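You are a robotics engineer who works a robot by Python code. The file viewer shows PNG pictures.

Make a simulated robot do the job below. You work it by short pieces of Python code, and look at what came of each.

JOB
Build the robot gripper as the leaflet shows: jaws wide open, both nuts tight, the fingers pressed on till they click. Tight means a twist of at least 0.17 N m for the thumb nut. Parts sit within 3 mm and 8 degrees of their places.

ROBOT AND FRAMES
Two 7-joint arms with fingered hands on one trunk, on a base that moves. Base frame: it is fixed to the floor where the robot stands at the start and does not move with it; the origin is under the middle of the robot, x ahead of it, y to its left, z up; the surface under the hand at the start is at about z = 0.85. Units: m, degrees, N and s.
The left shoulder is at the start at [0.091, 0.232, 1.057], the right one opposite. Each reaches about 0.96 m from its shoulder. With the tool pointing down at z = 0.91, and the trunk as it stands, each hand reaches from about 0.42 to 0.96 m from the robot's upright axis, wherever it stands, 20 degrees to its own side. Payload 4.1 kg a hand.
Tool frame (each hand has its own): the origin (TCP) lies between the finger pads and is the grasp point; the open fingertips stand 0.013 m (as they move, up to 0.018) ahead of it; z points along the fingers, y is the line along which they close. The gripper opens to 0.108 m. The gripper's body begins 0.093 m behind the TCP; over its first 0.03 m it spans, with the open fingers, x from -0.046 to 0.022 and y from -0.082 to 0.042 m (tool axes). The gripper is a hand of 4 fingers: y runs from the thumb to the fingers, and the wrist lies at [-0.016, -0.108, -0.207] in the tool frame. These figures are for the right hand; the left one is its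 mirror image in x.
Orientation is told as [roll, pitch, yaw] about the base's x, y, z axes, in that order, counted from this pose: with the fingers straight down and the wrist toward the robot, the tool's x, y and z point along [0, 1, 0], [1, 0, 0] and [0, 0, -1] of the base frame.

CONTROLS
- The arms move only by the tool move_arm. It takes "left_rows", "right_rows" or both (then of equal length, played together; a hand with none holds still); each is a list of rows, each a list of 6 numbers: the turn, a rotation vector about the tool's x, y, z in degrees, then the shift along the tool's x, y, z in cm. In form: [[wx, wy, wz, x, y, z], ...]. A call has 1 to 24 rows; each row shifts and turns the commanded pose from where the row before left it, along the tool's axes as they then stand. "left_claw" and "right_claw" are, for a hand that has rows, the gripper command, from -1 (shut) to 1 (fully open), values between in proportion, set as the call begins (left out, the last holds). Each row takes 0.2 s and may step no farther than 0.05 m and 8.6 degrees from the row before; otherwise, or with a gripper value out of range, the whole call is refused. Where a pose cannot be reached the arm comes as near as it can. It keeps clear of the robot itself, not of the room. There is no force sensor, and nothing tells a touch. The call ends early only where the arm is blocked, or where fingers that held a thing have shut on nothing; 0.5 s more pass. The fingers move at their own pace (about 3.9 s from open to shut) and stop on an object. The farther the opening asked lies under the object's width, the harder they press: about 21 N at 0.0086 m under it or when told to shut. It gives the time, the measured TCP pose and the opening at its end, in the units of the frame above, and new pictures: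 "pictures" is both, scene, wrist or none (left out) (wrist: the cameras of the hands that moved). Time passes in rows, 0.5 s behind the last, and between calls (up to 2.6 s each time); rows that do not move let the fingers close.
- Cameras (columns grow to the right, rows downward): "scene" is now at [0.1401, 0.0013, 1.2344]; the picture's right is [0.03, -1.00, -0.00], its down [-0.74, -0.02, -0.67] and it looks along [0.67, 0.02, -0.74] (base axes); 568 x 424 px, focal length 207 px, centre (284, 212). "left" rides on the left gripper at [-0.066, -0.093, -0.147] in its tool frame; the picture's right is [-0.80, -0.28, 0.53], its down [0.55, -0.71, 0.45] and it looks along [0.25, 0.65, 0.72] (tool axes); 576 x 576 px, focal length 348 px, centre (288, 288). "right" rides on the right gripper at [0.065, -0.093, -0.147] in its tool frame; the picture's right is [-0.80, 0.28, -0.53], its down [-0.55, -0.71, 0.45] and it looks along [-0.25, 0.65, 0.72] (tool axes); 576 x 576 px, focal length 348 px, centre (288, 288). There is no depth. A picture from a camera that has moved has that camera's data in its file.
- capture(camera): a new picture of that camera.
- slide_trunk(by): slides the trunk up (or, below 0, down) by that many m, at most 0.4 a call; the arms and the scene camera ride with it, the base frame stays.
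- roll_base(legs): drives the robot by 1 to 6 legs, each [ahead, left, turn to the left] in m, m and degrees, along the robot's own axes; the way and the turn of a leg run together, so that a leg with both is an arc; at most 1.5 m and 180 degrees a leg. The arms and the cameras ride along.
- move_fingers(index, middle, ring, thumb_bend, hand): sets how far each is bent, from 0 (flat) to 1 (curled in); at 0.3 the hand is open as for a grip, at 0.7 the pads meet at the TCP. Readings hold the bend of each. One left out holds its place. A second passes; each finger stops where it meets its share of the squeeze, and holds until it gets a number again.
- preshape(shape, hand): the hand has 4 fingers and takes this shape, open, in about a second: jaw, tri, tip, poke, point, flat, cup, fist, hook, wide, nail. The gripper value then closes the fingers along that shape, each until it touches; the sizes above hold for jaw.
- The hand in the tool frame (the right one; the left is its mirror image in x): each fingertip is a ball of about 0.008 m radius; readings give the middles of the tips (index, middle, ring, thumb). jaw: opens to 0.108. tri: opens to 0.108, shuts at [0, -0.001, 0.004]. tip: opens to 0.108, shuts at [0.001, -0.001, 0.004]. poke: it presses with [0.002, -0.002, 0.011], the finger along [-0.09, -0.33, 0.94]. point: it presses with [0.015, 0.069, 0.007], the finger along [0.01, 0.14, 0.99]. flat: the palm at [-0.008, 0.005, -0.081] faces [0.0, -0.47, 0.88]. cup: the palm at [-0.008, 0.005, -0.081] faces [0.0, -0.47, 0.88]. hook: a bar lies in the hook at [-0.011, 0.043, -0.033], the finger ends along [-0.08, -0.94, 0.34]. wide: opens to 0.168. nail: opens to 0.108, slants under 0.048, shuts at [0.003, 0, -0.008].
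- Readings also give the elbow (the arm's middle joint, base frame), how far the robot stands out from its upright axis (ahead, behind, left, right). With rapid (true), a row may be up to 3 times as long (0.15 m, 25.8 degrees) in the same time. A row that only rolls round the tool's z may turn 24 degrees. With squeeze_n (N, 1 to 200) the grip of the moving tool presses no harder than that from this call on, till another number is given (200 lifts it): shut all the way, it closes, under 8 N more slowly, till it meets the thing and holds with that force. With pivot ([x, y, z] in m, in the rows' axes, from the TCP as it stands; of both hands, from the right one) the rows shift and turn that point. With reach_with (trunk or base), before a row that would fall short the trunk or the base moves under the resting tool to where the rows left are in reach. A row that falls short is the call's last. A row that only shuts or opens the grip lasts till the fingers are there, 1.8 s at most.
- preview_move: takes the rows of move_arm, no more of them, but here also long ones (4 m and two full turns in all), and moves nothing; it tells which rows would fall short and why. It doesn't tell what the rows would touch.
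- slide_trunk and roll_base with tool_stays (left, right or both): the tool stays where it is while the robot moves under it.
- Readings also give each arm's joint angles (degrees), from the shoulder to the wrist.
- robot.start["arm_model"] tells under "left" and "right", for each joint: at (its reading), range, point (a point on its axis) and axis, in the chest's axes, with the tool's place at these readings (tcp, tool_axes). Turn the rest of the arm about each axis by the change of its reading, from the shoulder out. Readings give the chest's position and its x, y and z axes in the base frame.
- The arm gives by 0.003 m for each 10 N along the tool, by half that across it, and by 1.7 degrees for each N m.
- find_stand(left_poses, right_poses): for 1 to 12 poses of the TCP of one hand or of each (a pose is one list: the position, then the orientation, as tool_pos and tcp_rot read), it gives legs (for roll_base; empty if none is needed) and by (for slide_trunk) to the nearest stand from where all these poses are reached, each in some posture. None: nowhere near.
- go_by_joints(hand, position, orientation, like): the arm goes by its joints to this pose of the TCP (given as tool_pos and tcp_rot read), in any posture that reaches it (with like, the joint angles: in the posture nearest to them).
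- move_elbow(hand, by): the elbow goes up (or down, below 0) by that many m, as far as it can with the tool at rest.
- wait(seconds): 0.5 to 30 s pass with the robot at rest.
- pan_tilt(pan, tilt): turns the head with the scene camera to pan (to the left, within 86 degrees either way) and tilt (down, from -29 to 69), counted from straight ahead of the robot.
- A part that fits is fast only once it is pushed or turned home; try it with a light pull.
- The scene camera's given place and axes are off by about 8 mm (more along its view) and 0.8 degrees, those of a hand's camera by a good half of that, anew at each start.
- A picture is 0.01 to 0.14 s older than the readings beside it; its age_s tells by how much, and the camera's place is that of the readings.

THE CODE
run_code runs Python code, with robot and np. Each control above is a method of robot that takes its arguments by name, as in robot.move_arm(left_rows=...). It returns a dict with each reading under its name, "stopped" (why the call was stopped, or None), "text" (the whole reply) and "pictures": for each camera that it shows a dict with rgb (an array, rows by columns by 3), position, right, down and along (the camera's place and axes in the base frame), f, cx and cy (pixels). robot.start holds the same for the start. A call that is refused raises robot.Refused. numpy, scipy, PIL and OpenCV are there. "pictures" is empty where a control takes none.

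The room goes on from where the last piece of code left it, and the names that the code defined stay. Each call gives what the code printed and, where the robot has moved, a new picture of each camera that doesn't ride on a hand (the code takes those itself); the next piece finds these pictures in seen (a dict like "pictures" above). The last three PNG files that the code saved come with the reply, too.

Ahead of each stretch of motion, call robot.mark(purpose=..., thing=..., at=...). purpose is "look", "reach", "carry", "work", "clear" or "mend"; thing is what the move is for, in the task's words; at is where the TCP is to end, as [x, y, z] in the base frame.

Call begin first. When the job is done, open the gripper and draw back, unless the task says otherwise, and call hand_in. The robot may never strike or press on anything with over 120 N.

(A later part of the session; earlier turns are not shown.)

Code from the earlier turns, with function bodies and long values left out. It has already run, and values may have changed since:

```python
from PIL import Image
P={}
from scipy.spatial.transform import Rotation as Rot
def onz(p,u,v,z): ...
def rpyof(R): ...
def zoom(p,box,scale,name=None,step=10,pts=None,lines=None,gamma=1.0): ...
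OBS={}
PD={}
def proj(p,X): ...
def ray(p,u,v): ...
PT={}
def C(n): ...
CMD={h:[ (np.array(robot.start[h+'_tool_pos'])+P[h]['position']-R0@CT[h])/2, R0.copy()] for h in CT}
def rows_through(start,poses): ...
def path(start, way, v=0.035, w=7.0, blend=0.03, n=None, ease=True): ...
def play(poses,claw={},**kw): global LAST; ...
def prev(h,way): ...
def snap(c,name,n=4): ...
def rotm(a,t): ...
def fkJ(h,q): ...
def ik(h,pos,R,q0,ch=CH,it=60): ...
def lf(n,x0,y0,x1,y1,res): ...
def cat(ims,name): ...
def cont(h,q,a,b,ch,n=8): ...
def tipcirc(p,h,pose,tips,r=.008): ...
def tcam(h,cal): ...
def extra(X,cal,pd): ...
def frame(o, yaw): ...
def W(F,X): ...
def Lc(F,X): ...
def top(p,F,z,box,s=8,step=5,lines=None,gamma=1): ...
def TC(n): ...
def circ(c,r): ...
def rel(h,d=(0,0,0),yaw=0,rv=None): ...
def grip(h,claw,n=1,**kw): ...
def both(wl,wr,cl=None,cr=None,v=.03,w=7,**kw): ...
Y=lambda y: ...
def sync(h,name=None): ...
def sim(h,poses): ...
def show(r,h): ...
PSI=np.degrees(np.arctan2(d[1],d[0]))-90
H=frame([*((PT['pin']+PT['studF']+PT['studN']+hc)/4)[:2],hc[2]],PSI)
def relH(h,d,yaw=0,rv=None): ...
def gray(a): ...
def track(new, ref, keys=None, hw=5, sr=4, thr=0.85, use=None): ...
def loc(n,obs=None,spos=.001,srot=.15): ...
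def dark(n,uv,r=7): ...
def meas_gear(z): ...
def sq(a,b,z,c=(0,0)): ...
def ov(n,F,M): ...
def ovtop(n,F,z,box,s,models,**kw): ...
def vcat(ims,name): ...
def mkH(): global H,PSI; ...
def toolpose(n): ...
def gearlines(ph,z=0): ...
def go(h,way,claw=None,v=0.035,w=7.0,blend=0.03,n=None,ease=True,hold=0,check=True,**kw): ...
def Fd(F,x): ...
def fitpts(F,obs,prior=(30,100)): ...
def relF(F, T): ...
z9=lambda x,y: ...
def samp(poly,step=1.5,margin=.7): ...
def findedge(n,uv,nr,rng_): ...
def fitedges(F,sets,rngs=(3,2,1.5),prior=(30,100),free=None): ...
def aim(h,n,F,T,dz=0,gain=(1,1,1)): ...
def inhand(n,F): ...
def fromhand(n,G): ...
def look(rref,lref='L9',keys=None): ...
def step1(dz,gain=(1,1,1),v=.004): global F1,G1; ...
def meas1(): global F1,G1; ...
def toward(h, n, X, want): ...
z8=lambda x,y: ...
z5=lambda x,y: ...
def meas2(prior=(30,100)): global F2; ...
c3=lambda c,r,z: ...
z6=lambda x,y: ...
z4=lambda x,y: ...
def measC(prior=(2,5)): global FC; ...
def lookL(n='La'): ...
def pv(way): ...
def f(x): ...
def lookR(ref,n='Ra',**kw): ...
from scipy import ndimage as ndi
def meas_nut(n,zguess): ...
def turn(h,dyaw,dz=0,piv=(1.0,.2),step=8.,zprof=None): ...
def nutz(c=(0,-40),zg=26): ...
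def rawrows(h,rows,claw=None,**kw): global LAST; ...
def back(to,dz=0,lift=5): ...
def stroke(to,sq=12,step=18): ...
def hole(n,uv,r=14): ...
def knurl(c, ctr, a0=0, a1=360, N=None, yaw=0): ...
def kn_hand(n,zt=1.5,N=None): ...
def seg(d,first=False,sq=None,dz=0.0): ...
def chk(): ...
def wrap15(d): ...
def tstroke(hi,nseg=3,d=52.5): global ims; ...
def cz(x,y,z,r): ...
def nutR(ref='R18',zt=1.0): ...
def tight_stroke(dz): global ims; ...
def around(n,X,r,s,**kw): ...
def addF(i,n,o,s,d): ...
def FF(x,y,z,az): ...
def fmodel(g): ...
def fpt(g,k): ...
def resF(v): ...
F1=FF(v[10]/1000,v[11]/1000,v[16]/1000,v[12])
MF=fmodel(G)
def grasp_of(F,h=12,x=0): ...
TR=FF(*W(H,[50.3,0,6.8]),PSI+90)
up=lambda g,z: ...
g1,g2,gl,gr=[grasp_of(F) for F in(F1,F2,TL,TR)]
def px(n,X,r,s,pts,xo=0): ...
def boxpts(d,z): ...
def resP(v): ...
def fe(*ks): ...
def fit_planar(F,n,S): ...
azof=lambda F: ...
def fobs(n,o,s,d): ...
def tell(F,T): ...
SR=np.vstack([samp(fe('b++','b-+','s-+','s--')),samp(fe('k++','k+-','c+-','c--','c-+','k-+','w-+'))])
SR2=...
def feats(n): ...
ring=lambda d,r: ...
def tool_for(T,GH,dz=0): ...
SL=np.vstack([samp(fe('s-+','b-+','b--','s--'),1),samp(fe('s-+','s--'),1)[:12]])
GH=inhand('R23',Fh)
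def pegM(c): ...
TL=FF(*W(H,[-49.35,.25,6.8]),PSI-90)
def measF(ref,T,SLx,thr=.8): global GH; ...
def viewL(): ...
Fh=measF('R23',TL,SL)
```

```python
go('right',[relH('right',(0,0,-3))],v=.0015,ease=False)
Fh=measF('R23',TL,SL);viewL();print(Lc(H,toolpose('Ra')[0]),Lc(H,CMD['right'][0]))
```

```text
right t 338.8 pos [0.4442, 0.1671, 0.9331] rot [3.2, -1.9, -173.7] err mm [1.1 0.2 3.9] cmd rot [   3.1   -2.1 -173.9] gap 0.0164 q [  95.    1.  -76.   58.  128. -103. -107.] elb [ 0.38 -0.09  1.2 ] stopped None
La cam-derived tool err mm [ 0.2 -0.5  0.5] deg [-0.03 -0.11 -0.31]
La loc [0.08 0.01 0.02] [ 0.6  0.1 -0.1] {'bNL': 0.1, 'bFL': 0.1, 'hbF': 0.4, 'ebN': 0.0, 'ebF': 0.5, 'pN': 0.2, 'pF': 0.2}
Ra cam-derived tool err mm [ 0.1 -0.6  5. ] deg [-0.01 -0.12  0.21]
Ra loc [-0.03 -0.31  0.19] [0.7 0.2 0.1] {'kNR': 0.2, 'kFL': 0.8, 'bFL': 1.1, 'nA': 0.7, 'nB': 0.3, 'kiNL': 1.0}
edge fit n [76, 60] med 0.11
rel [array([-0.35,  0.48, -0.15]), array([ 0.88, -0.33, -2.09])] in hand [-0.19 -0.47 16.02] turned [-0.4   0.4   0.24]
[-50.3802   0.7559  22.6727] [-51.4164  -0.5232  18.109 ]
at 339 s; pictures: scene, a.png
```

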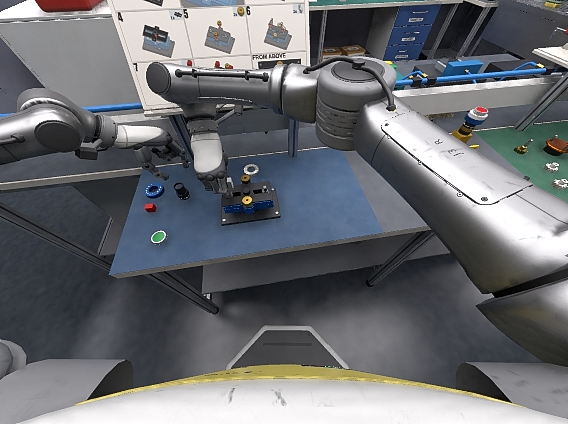

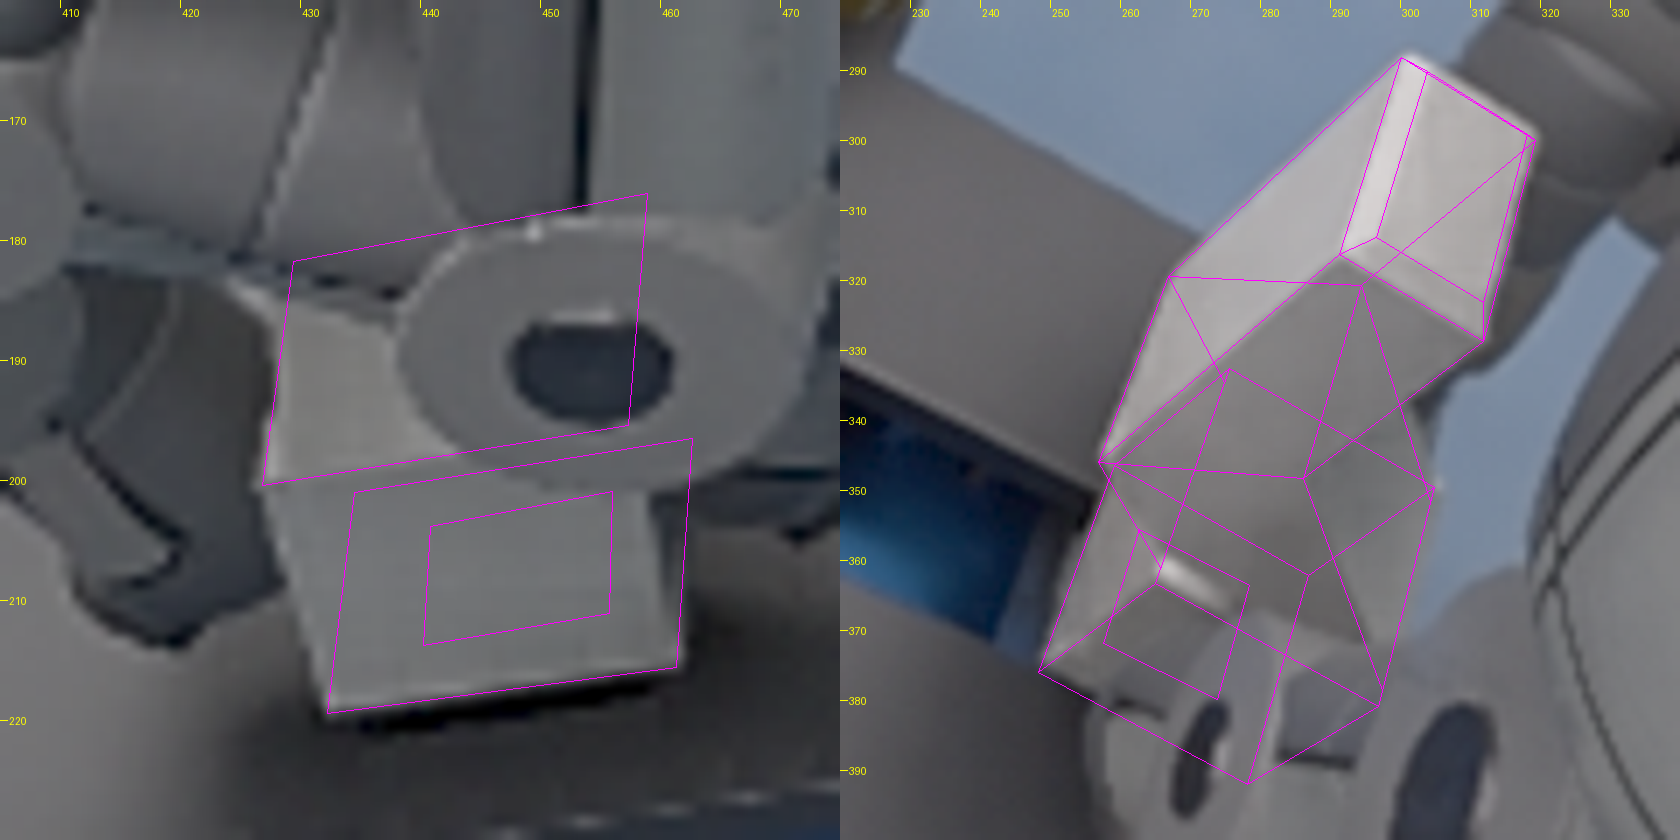

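```python
go('right',[relH('right',(0,0,-2.2))],v=.0015,ease=False)
Fh=measF('R23',TL,SL);print(Lc(H,toolpose('Ra')[0]),Lc(H,CMD['right'][0]))
zt=Lc(H,toolpose('Ra')[0])[2];zc=Lc(H,CMD['right'][0])[2]
go('right',[relH('right',(0,0,zt-2.2+.5+2.2-zc))],v=.0025,ease=False)
Fh=measF('R23',TL,SL);viewL();print(Lc(H,toolpose('Ra')[0]),Lc(H,CMD['right'][0]))
```

```text
right t 339.5 pos [0.4443, 0.1672, 0.9326] rot [3.2, -1.9, -173.7] err mm [1.2 0.3 5.6] cmd rot [   3.1   -2.1 -173.9] gap 0.0164 q [  95.    1.  -76.   58.  128. -103. -107.] elb [ 0.39 -0.09  1.19] stopped None
La cam-derived tool err mm [ 0.1 -0.6  0.4] deg [-0.03 -0.11 -0.3 ]
La loc [0.06 0.   0.01] [ 0.6  0.  -0.3] {'bNL': 0.1, 'bFL': 0.1, 'hbF': 0.1, 'ebN': 0.1, 'ebF': 0.4, 'pN': 0.0, 'pF': 0.1}
Ra cam-derived tool err mm [ 0.2 -0.4  6.7] deg [-0.01 -0.12  0.21]
Ra loc [-0.03 -0.34  0.18] [0.7 0.2 0.4] {'kNR': 0.2, 'kFL': 0.7, 'bFL': 1.0, 'nA': 0.7, 'nB': 0.3, 'kiNL': 0.9}
edge fit n [79, 55] med 0.14
rel [array([-0.43,  0.44, -0.13]), array([ 0.92, -0.35, -2.05])] in hand [-0.14 -0.25 15.76] turned [ 0.02  0.02 -0.05]
[-50.4926   0.9252  22.4153] [-51.4164  -0.5232  15.909 ]
right t 340.4 pos [0.4441, 0.1677, 0.9329] rot [3.2, -1.9, -173.7] err mm [ 1.   0.8 -1.1] cmd rot [   3.1   -2.1 -173.9] gap 0.0158 q [  95.    1.  -76.   58.  128. -103. -107.] elb [ 0.39 -0.09  1.19] stopped None
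La cam-derived tool err mm [ 0.6 -0.3  0.4] deg [-0.04 -0.09 -0.31]
La loc [0.07 0.   0.03] [ 0.5  0.  -0.3] {'bNL': 0.1, 'bFL': 0.1, 'hbF': 0.1, 'ebN': 0.0, 'ebF': 0.3, 'pN': 0.1, 'pF': 0.1}
Ra cam-derived tool err mm [ 0.7 -0.2  0.5] deg [-0.05 -0.18  0.15]
Ra loc [-0.01 -0.26  0.22] [0.4 0.4 0.7] {'kNR': 0.2, 'kFL': 0.8, 'bFL': 1.1, 'nA': 0.7, 'nB': 0.3, 'kiNL': 1.0}
edge fit n [72, 62] med 0.13
rel [array([-0.58,  0.74, -0.07]), array([ 1.14, -0.26, -0.9 ])] in hand [ 0.02 -0.55 16.98] turned [ 0.29 -0.07 -1.16]
[-50.89     0.9722  23.6939] [-51.4164  -0.5232  22.9153]
at 340 s; pictures: scene, a.png
```

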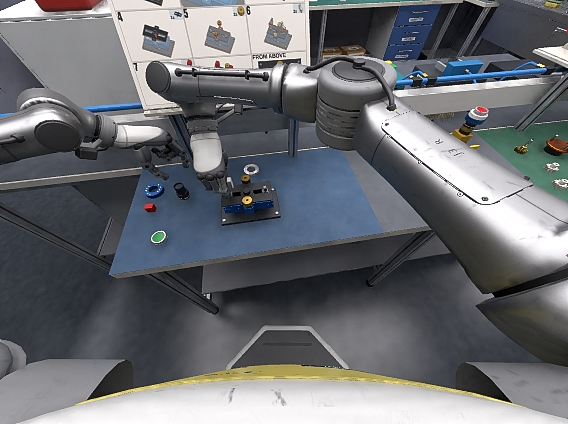

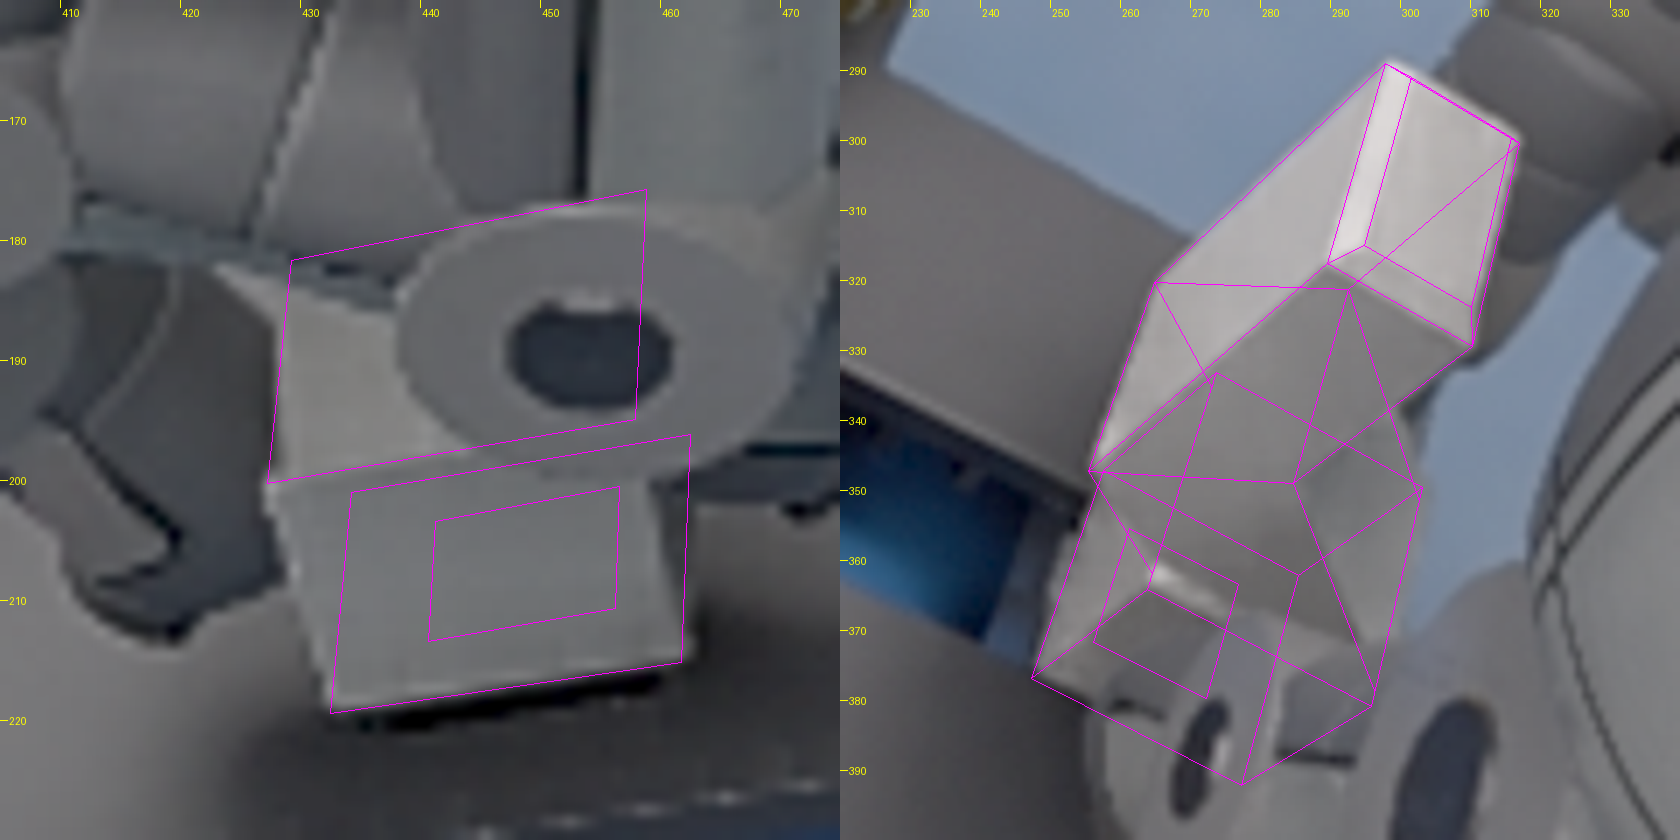

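```python
go('right',[relH('right',(0,0,1.4))],n=1)
Fh=measF('R23',TL,SL);print(Lc(H,toolpose('Ra')[0]),Lc(H,CMD['right'][0]))
```

```text
right t 340.8 pos [0.4427, 0.1671, 0.934] rot [3.2, -1.8, -173.7] err mm [-0.4  0.2 -1.4] cmd rot [   3.1   -2.1 -173.9] gap 0.0154 q [  95.    1.  -76.   59.  128. -103. -107.] elb [ 0.39 -0.09  1.19] stopped None
La cam-derived tool err mm [ 1.4 -0.2  0.3] deg [-0.04 -0.21 -0.31]
La loc [0.06 0.07 0.02] [-0.   0.1 -0.1] {'bNL': 0.1, 'bFL': 0.1, 'hbF': 0.1, 'ebN': 0.1, 'ebF': 0.4, 'pN': 0.2, 'pF': 0.1}
Ra cam-derived tool err mm [-0.5  0.2  1.2] deg [ 0.03 -0.31  0.22]
Ra loc [-0.03 -0.25  0.18] [ 1.1 -0.6 -0.3] {'kNR': 0.1, 'kFL': 0.8, 'bFL': 0.9, 'nA': 0.6, 'nB': 0.3, 'kiNL': 1.1}
edge fit n [81, 63] med 0.14
rel [array([-0.45,  0.18,  0.61]), array([ 0.96,  0.24, -0.38])] in hand [-0.22 -0.46 17.38] turned [-0.29 -0.44 -0.52]
[-50.5235   0.4644  24.7809] [-51.4164  -0.5232  24.3153]
at 341 s; pictures: scene
```

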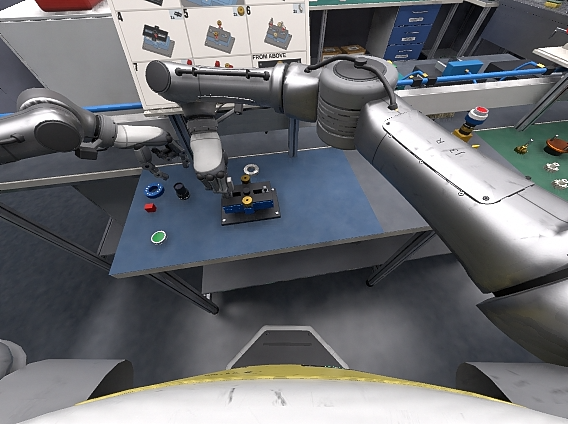

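```python
robot.mark(purpose='clear',thing='white finger',at=[float(x) for x in CMD['right'][0]+[0,0,.065]])
go('right',[relH('right',(0,0,0))],n=1,claw=-.26)
def measF0(F,ref,T,SLx):
    lookL();lookR(ref,thr=.8);F=fitedges(F,[('Ra',SR)]+([('La',SLx)] if SLx is not None else []),rngs=(3,2,1.5),prior=(5,2));print('rel',[x.round(2) for x in relF(F,T)]);return F
Fh=measF0(Fh,'R23',TL,SL);viewL()
```

```text
right t 342.4 pos [0.444, 0.1672, 0.9358] rot [3.2, -1.8, -173.7] err mm [0.9 0.3 0.4] cmd rot [   3.1   -2.1 -173.9] gap 0.0414 q [  95.    1.  -76.   58.  128. -103. -107.] elb [ 0.39 -0.09  1.19] stopped None
La cam-derived tool err mm [ 1.1 -0.4  0.3] deg [-0.04 -0.21 -0.3 ]
La loc [0.03 0.02 0.02] [-0.1  0.2 -0.1] {'bNL': 0.1, 'bFL': 0.0, 'hbF': 0.2, 'ebN': 0.0, 'pN': 0.1, 'pF': 0.1}
Ra cam-derived tool err mm [0.4 0.2 1.7] deg [-0.15 -0.17  0.17]
Ra loc [ 0.08 -0.35  0.18] [ 0.5 -0.5  1. ] {'kNR': 0.2, 'bFL': 0.4, 'nA': 0.4, 'nB': 0.3, 'kiNL': 1.3}
edge fit n [95, 52] med 0.19
rel [array([-0.84,  0.52,  0.29]), array([ 0.57,  0.21, -1.23])]
at 342 s; pictures: scene, a.png
```

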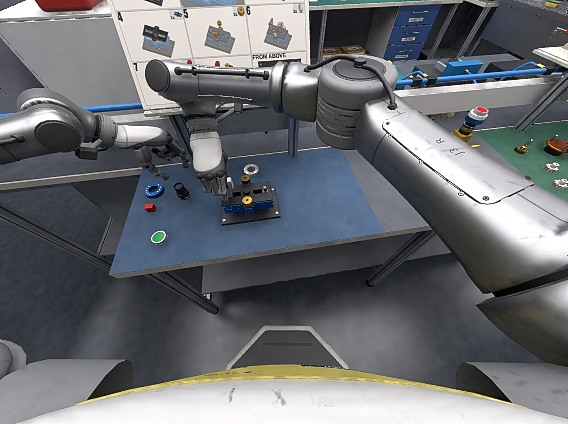

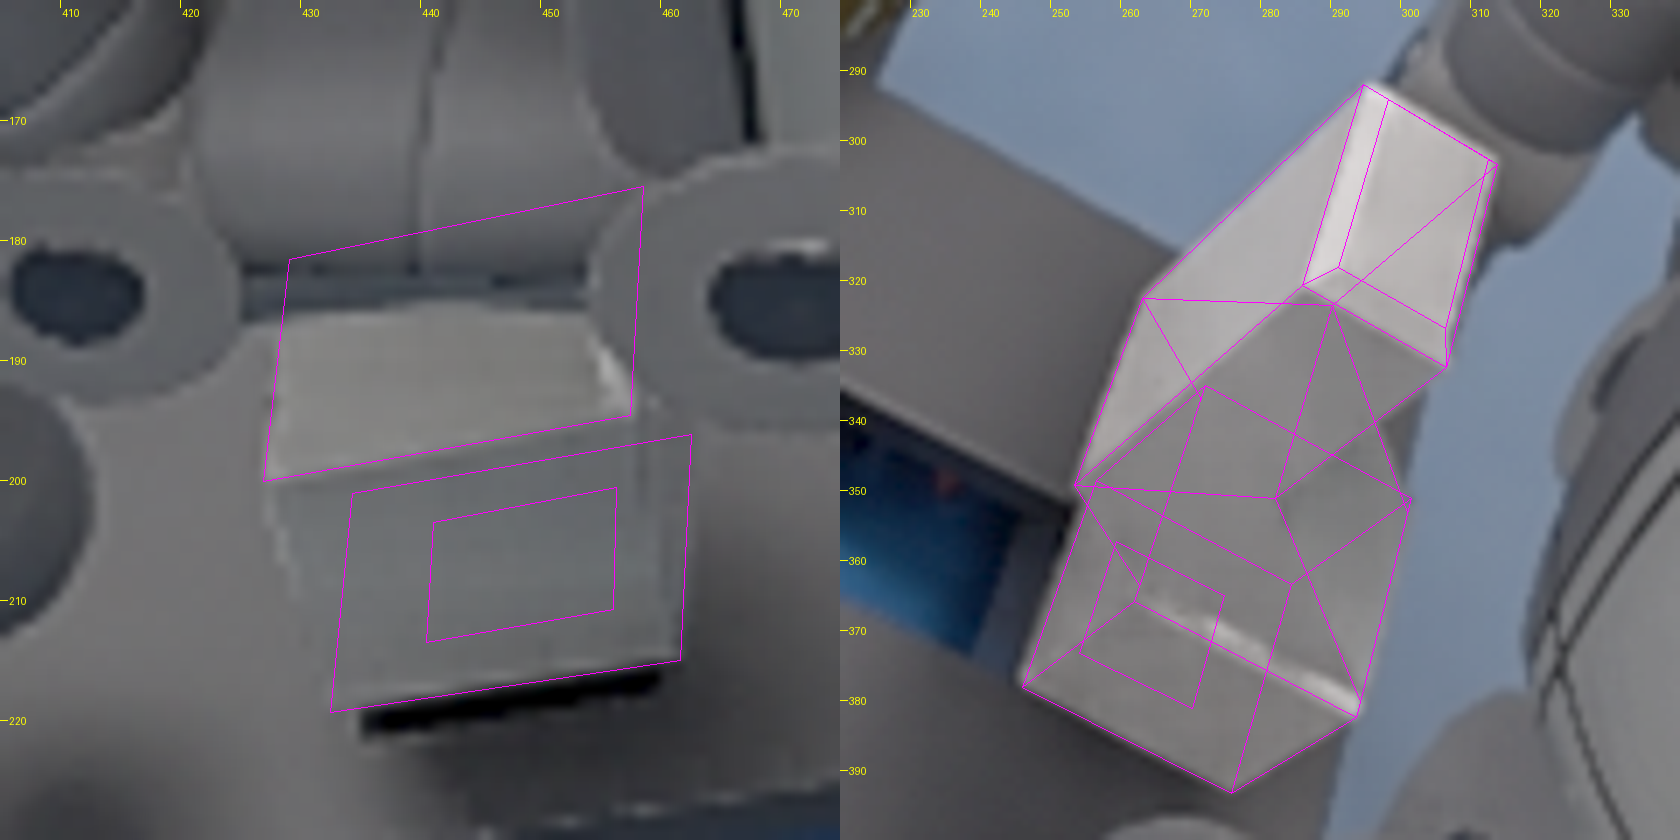

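```python
FL=Fh
p,R=CMD['right']
robot.mark(purpose='reach',thing='second white finger',at=[float(x) for x in g1[0]])
go('right',[(p+[0,0,.066],R),(np.array([.445,-.1,1.0]),Y(160)),(np.array([g1[0][0]-.01,g1[0][1]+.02,.965]),g1[1]),up(g1,.925)],v=.04,blend=.015,hold=1)
snap('right','R24');lookL();P['L13']=P['La'];PD['L13']=PD['La']
Fa=fit_planar(F1,'R24',SR);print((Fa[0]-F1[0])*1000,azof(Fa))
cat([Image.fromarray(P['R24']['rgb']),around('R24',W(F1,[5,0,25]),60,6,lines=ov('R24',Fa,MF))],'a.png')
cat([around('L13',W(FL,[5,0,25]),60,7),around('L13',W(FL,[5,0,25]),60,7,lines=ov('L13',FL,MF)+ov('L13',TR,MF))],'b.png')
```

```text
right t 347.2 pos [0.6265, -0.3479, 0.9266] rot [-0.3, 0.1, 120.7] err mm [0.4 1.4 1.6] cmd rot [  0.    0.  120.7] gap 0.0418 q [  80.   53.  -78.   52.  132.  -95. -106.] elb [ 0.35 -0.44  1.2 ] stopped None
R24 cam-derived tool err mm [1.3 1.  3.3] deg [ 0.14 -0.32 -0.04]
La cam-derived tool err mm [ 0.3 -1.6 -0.9] deg [ 0.07 -0.15 -0.22]
La loc [ 0.02 -0.04 -0.01] [0.5 0.6 0.9] {'bNL': 0.0, 'bFL': 0.1, 'hbF': 0.2, 'ebN': 0.1, 'ebF': 0.3, 'pN': 0.0, 'pF': 0.2}
planar fit 108 0.1
[1.2704 0.9196 0.    ] -149.5056763804591
at 347 s; pictures: scene, a.png, b.png
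```

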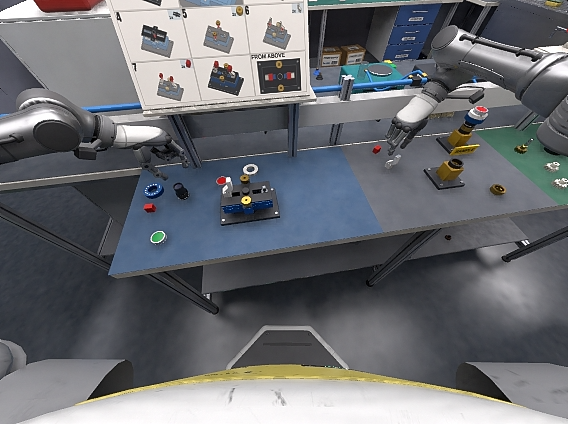

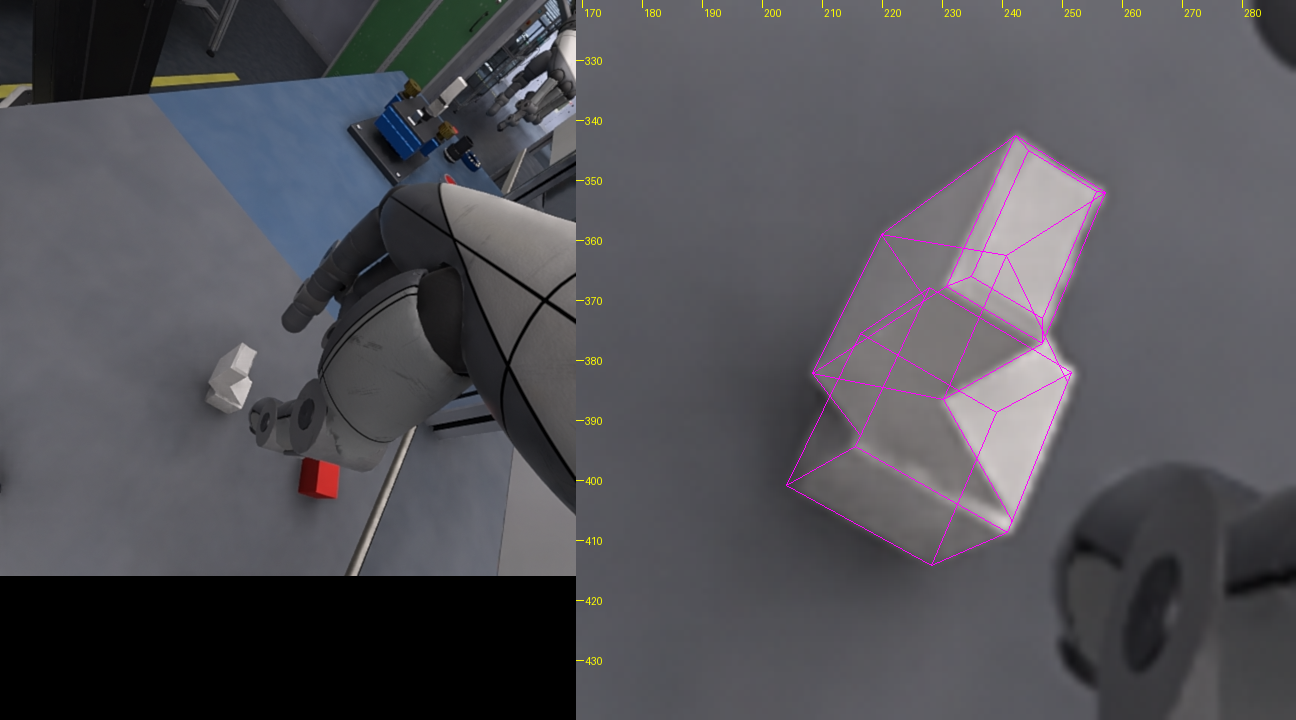

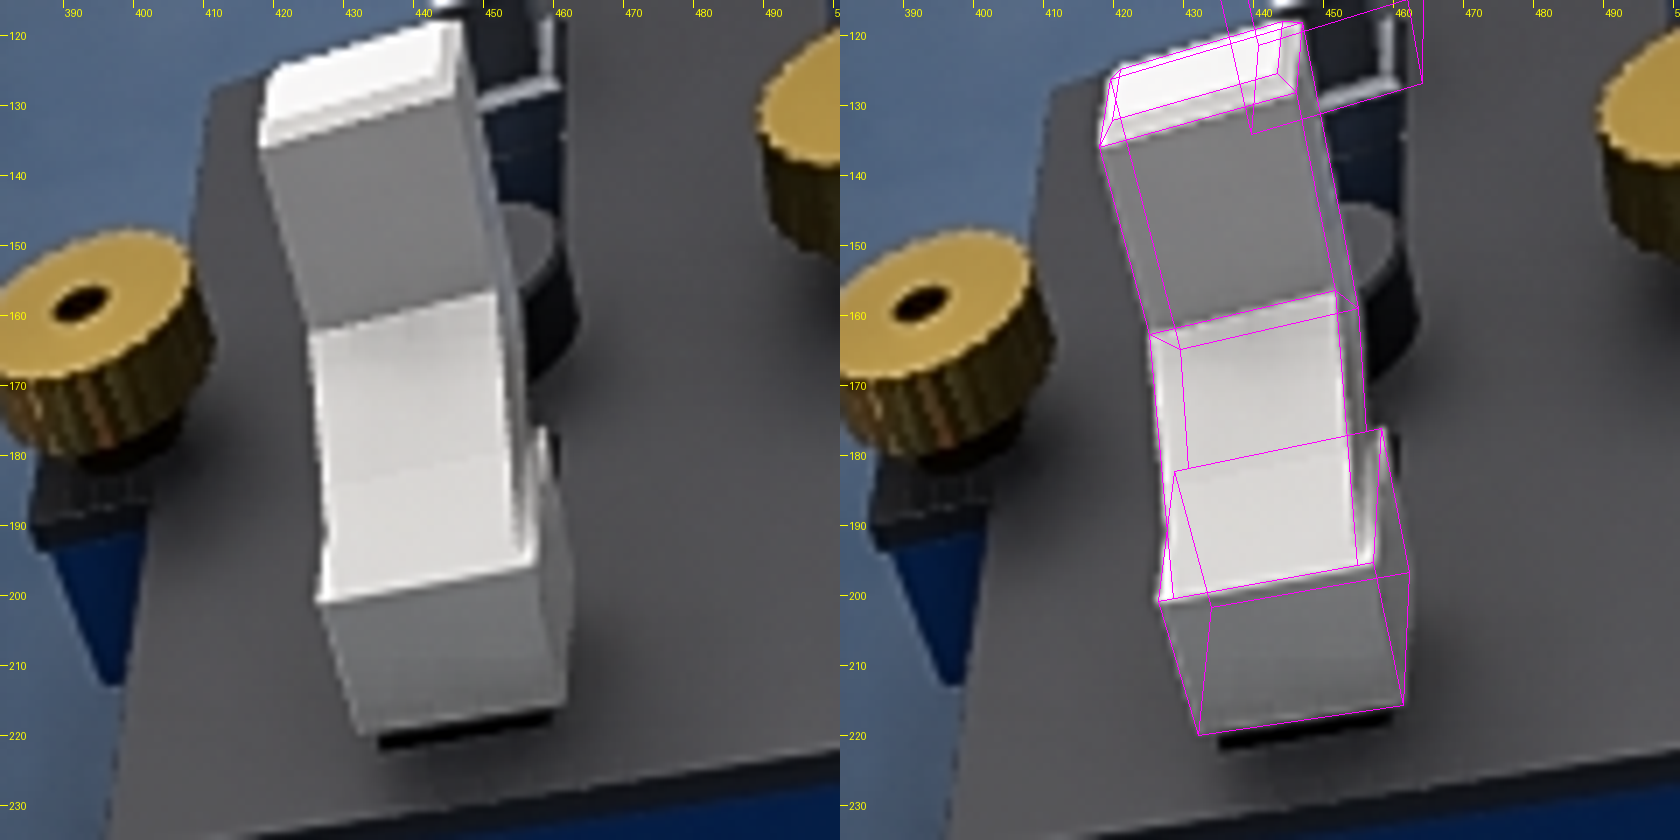

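```python
t=toward('right','R24',W(Fa,[0,0,12]),(-.2,-.7,5.0));print((t[0]-g1[0])*1000)
tgt=t[0].copy();tgt[2]=max(tgt[2],.8642);Rg=Y(azof(Fa)+270)
go('right',[(np.r_[tgt[:2],.905],Rg),(tgt,Rg)],v=.018)
snap('right','R25');Fb=fit_planar(Fa,'R25',SR);tp,tR=toolpose('R25');e=tR.T@(W(Fb,[0,0,12])-tp)*1000;print(e,azof(Fb)+270-rpyof(tR)[2])
if np.abs(e-[-.2,-.7,5]).max()<1.6:
    grip('right',-1,2,squeeze_n=200);snap('right','R26')
    cat([around('R26',W(F1,[5,0,25]),70,6),around('R26',W(F1,[5,0,25]),70,6,lines=ov('R26',Fb,MF))],'a.png')
```

```text
[ 0.1829  0.1301 -1.9254]
right t 348.5 pos [0.6266, -0.349, 0.8666] rot [-0.2, 0.0, 120.7] err mm [0.3 0.2 1.7] cmd rot [  0.    0.  120.5] gap 0.0418 q [  75.   49.  -76.   48.  128.  -93. -109.] elb [ 0.36 -0.43  1.16] stopped None
R25 cam-derived tool err mm [0.3 0.3 3.3] deg [ 0.11 -0.09  0.13]
planar fit 82 0.14
[ 0.1752 -1.0917  4.9428] -0.6395444491727318
right t 350.6 pos [0.6267, -0.349, 0.8669] rot [-0.3, 0.1, 120.7] err mm [0.4 0.2 2. ] cmd rot [  0.    0.  120.5] gap 0.0137 q [  75.   49.  -76.   48.  128.  -93. -109.] elb [ 0.36 -0.43  1.16] stopped None
tips [[1.4, 14.4, 5.0], [-9.3, -3.0, -57.5], [-27.3, -7.2, -67.7], [-0.6, -14.8, 2.7]] [0.65, 0.97, 1.0, 0.65]
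R26 cam-derived tool err mm [0.3 0.4 3.5] deg [ 0.06 -0.16  0.16]
at 351 s; pictures: scene, a.png
```

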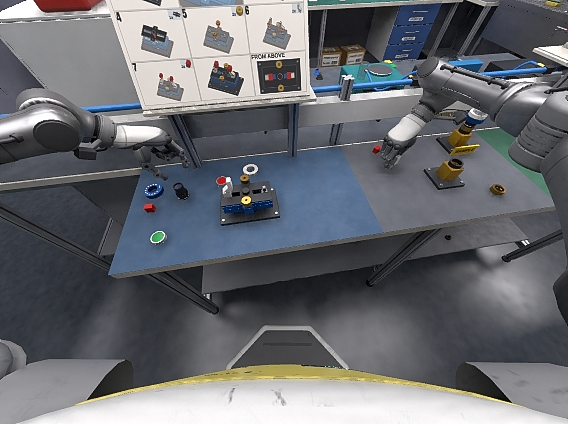

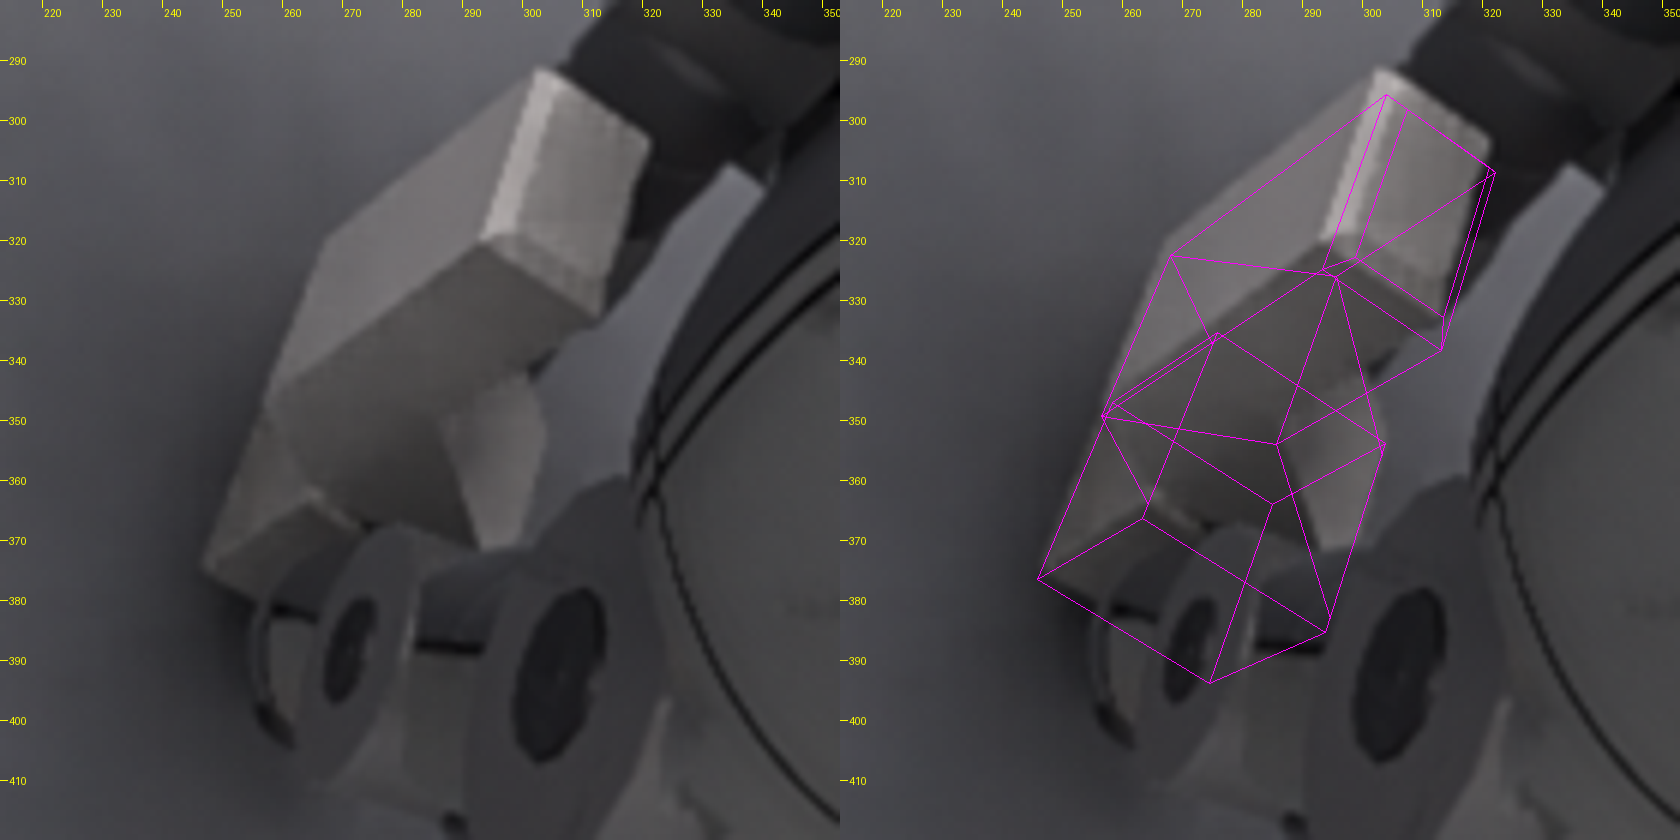

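```python
o=proj(C('R26'),W(F1,[5,0,25])).astype(int)-70
Fc=fitpts(Fb,fobs('R26',o,6,{'c+-':(538,67),'c--':(653,142),'c-+':(601,318),'c++':(481,240),'k+-':(326,238),'k++':(264,403),'b++':(198,567),'s++':(305,500),'k-+':(443,415),'s--':(548,432)}),prior=(30,1.5))
Fc=fitedges(Fc,[('R26',SR2)],rngs=(2,1.5),prior=(3,.5));GH=inhand('R26',Fc);print(GH[0]*1000,tell(Fc,Fb))
TR=FF(*W(H,[50.5,0,6.8]),PSI+90)
hv=tool_for(TR,GH,21);print(hv[0],rpyof(hv[1]))
robot.mark(purpose='carry',thing='second white finger',at=[float(x) for x in tool_for(TR,GH)[0]])
p,R=CMD['right']
go('right',[(p+[-.003,0,.06],R),(hv[0]+[0,-.012,.022],hv[1]),hv],v=.038,w=7.5,blend=.025,hold=2)
lookL();snap('right','R27');PD.pop('R27',None)
ob={**track('R27','R12',['bNR','bFR','bNL','bFL'],sr=5,thr=.75)}
for k in('nA','nB'):
    u=hole('R27',proj(C('R27'),PT[k]))
    if u is not None: ob[k]=u
loc('R27',ob,spos=.0015)
Fh=fromhand('R27',GH);print(relF(Fh,TR))
cat([zoom(P['La'],(0,0,576,576),1,step=0,lines=ov('La',Fh,MF)),zoom(P['R27'],(0,0,576,576),1,step=0,pts=list(ob.values()))],'a.png')
cat([around('La',W(Fh,[0,0,15]),60,7),around('R27',W(Fh,[0,0,15]),70,6,lines=ov('R27',Fh,MF))],'b.png')
```

```text
res [ 0.5 -0.  -0.3  0.2  0.1 -0.2  0.1 -0.4  0.4  0.2 -0.2 -0.7  0.4  0.5  0.1  0.3 -0.8  1.  -0.3 -0.8]
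edge fit n [86] med 0.12
[ 0.8675 -0.3988 16.2928] (array([ 0.59, -0.74,  0.87]), array([1.15, 0.64, 1.63]))
[0.4612 0.0655 0.9551] [ 0.4749 -1.1248  8.817 ]
right t 355.9 pos [0.4622, 0.0644, 0.9566] rot [0.5, -1.5, 8.5] err mm [ 1.  -1.1  1.5] cmd rot [ 0.5 -1.1  8.8] gap 0.0133 q [ 95.  34. -95. 129.  47. -82. 116.] elb [ 0.4  -0.3   1.25] stopped None
La cam-derived tool err mm [ 0.6 -1.1 -0.6] deg [ 0.04 -0.08 -0.26]
La loc [ 0.05 -0.01  0.01] [0.4 0.7 0.7] {'bNL': 0.0, 'bFL': 0.1, 'hbF': 0.1, 'ebN': 0.2, 'ebF': 0.4, 'pN': 0.0, 'pF': 0.2}
R27 cam-derived tool err mm [-0.2  1.   1.8] deg [-0.   -0.33 -0.19]
R27 loc [-0.   -0.41  0.14] [-0.7 -0.1 -0.4] {'bNR': 0.5, 'nA': 0.4, 'nB': 0.2}
(array([-0.9904,  0.6392, 23.1438]), array([ 0.7283, -0.1303, -0.0526]))
at 356 s; pictures: scene, a.png, b.png
```

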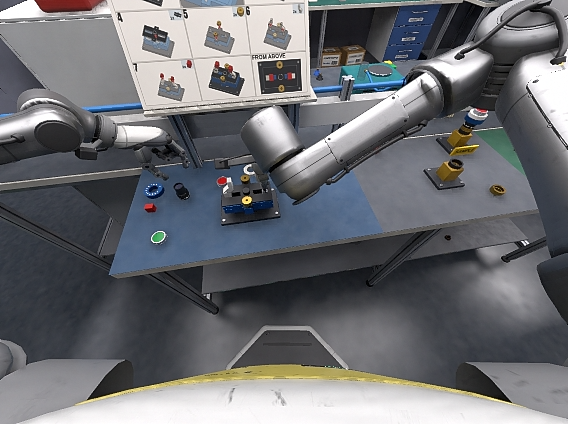

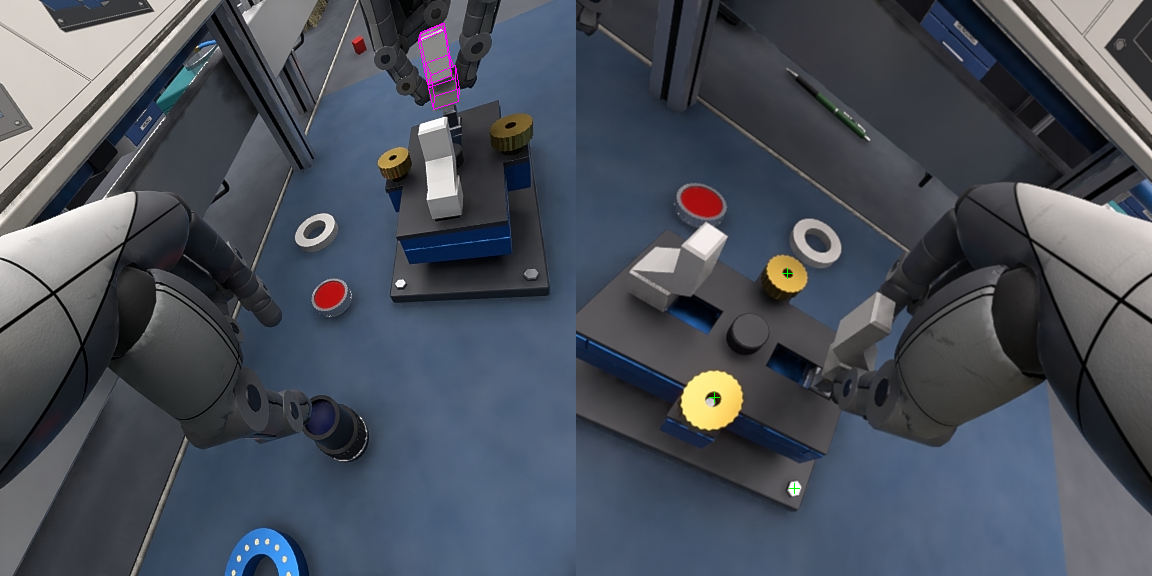

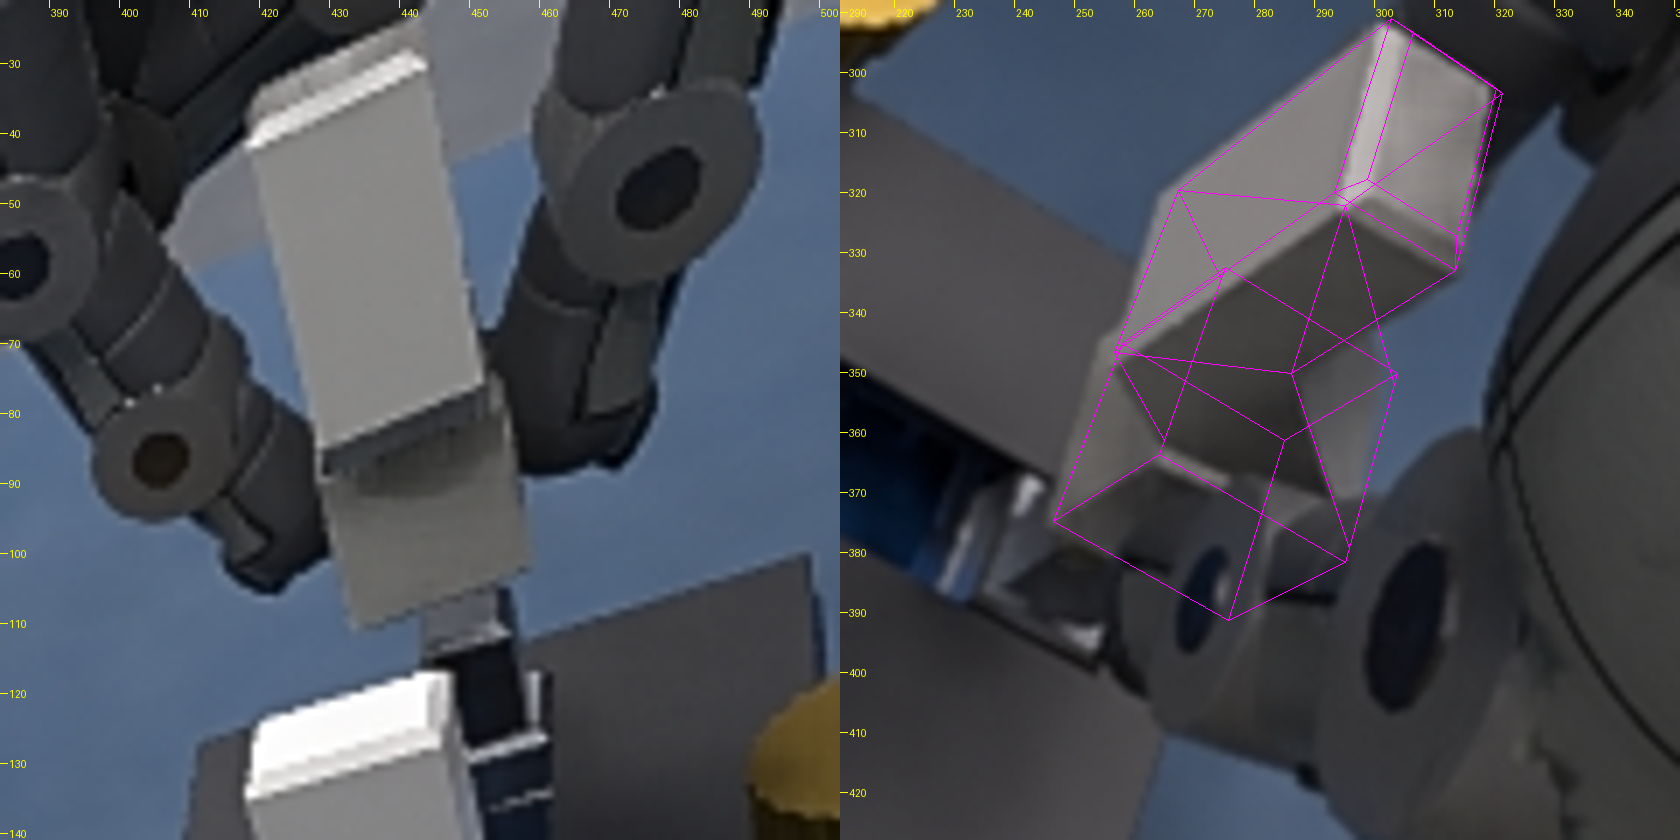

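```python
P['L14']=P['La'];PD['L14']=PD['La']
oL=proj(C('L14'),W(Fh,[0,0,15])).astype(int)-60;oR=proj(C('R27'),W(Fh,[0,0,15])).astype(int)-70;print(oL,oR)
a=P['R27']['rgb'][360:440,95:180].astype(int);m=ndi.binary_fill_holes((a[...,0]>170)&(a[...,0]-a[...,2]>40));yy,xx=np.nonzero(m)
Xs=np.array([onz(C('R27'),95+x+.5,360+y+.5,PT['nA'][2]) for x,y in zip(xx,yy)]);wt=((Xs-C('R27')['position'])@C('R27')['along'])**3;ob['nA']=tuple(proj(C('R27'),(Xs*wt[:,None]).sum(0)/wt.sum()))
for k in ob: OBS[('R27',k)]=ob[k]
loc('R27',spos=.0015,srot=.2)
Fh=fitpts(Fh,fobs('L14',oL,7,{'c+-':(245,152),'c++':(427,72),'k+-':(320,455),'k++':(486,383),'b+-':(355,632),'b++':(531,567)})+fobs('R27',oR,6,{'c+-':(548,18),'c--':(660,95),'c-+':(618,283),'c++':(498,208),'k+-':(322,197),'b++':(210,525),'s++':(315,468),'k-+':(455,380)}))
SLb=np.vstack([samp(fe('k+-','c+-','c++','k++','k+-')),samp(fe('s+-','b+-','b++','s++'))[4:-4]])
Fh=fitedges(Fh,[('R27',SR2),('L14',SLb)],rngs=(2,1.5),prior=(10,3));print(relF(Fh,TR));GH=inhand('R27',Fh);print(GH[0]*1000)
def viewR(nl='La',nr='Ra'): cat([zoom(P[nl],(410,60,480,140),11,gamma=.7,lines=ov(nl,Fh,MF)+ov(nl,H,pegM((50.5,0))[:3])),zoom(P[nr],(220,280,340,400),7,gamma=.6,lines=ov(nr,Fh,MF)+ov(nr,H,pegM((50.5,0))[2:3]))],'a.png')
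viewR('L14','R27')
cat([around(n,W(H,[50.5,0,15]),22,12,lines=ov(n,H,pegM((50.5,0))[1:3]),gamma=.7) for n in('R19','Ra','R27')],'c.png')
```

```text
[383  21] [211 288]
R27 loc [-0.01 -0.12  0.13] [ 0.8 -0.1 -0.3] {'bNR': 0.1, 'nA': 0.1, 'nB': 0.0}
res [ 0.5 -0.  -0.1 -0.4 -0.4 -0.6 -0.5  0.3 -0.   0.   0.3  0.2 -0.6  1.3 -0.6  0.1  0.4 -0.8  0.2 -0.1  0.7 -0.  -0.3  0.6  0.4 -1.  -0.4  0.1]
edge fit n [84, 88] med 0.12
(array([-2.0251,  1.3975, 22.1657]), array([-0.2588,  1.192 ,  5.2911]))
[ 2.064  -0.3162 16.7984]
at 356 s; pictures: a.png, c.png
```

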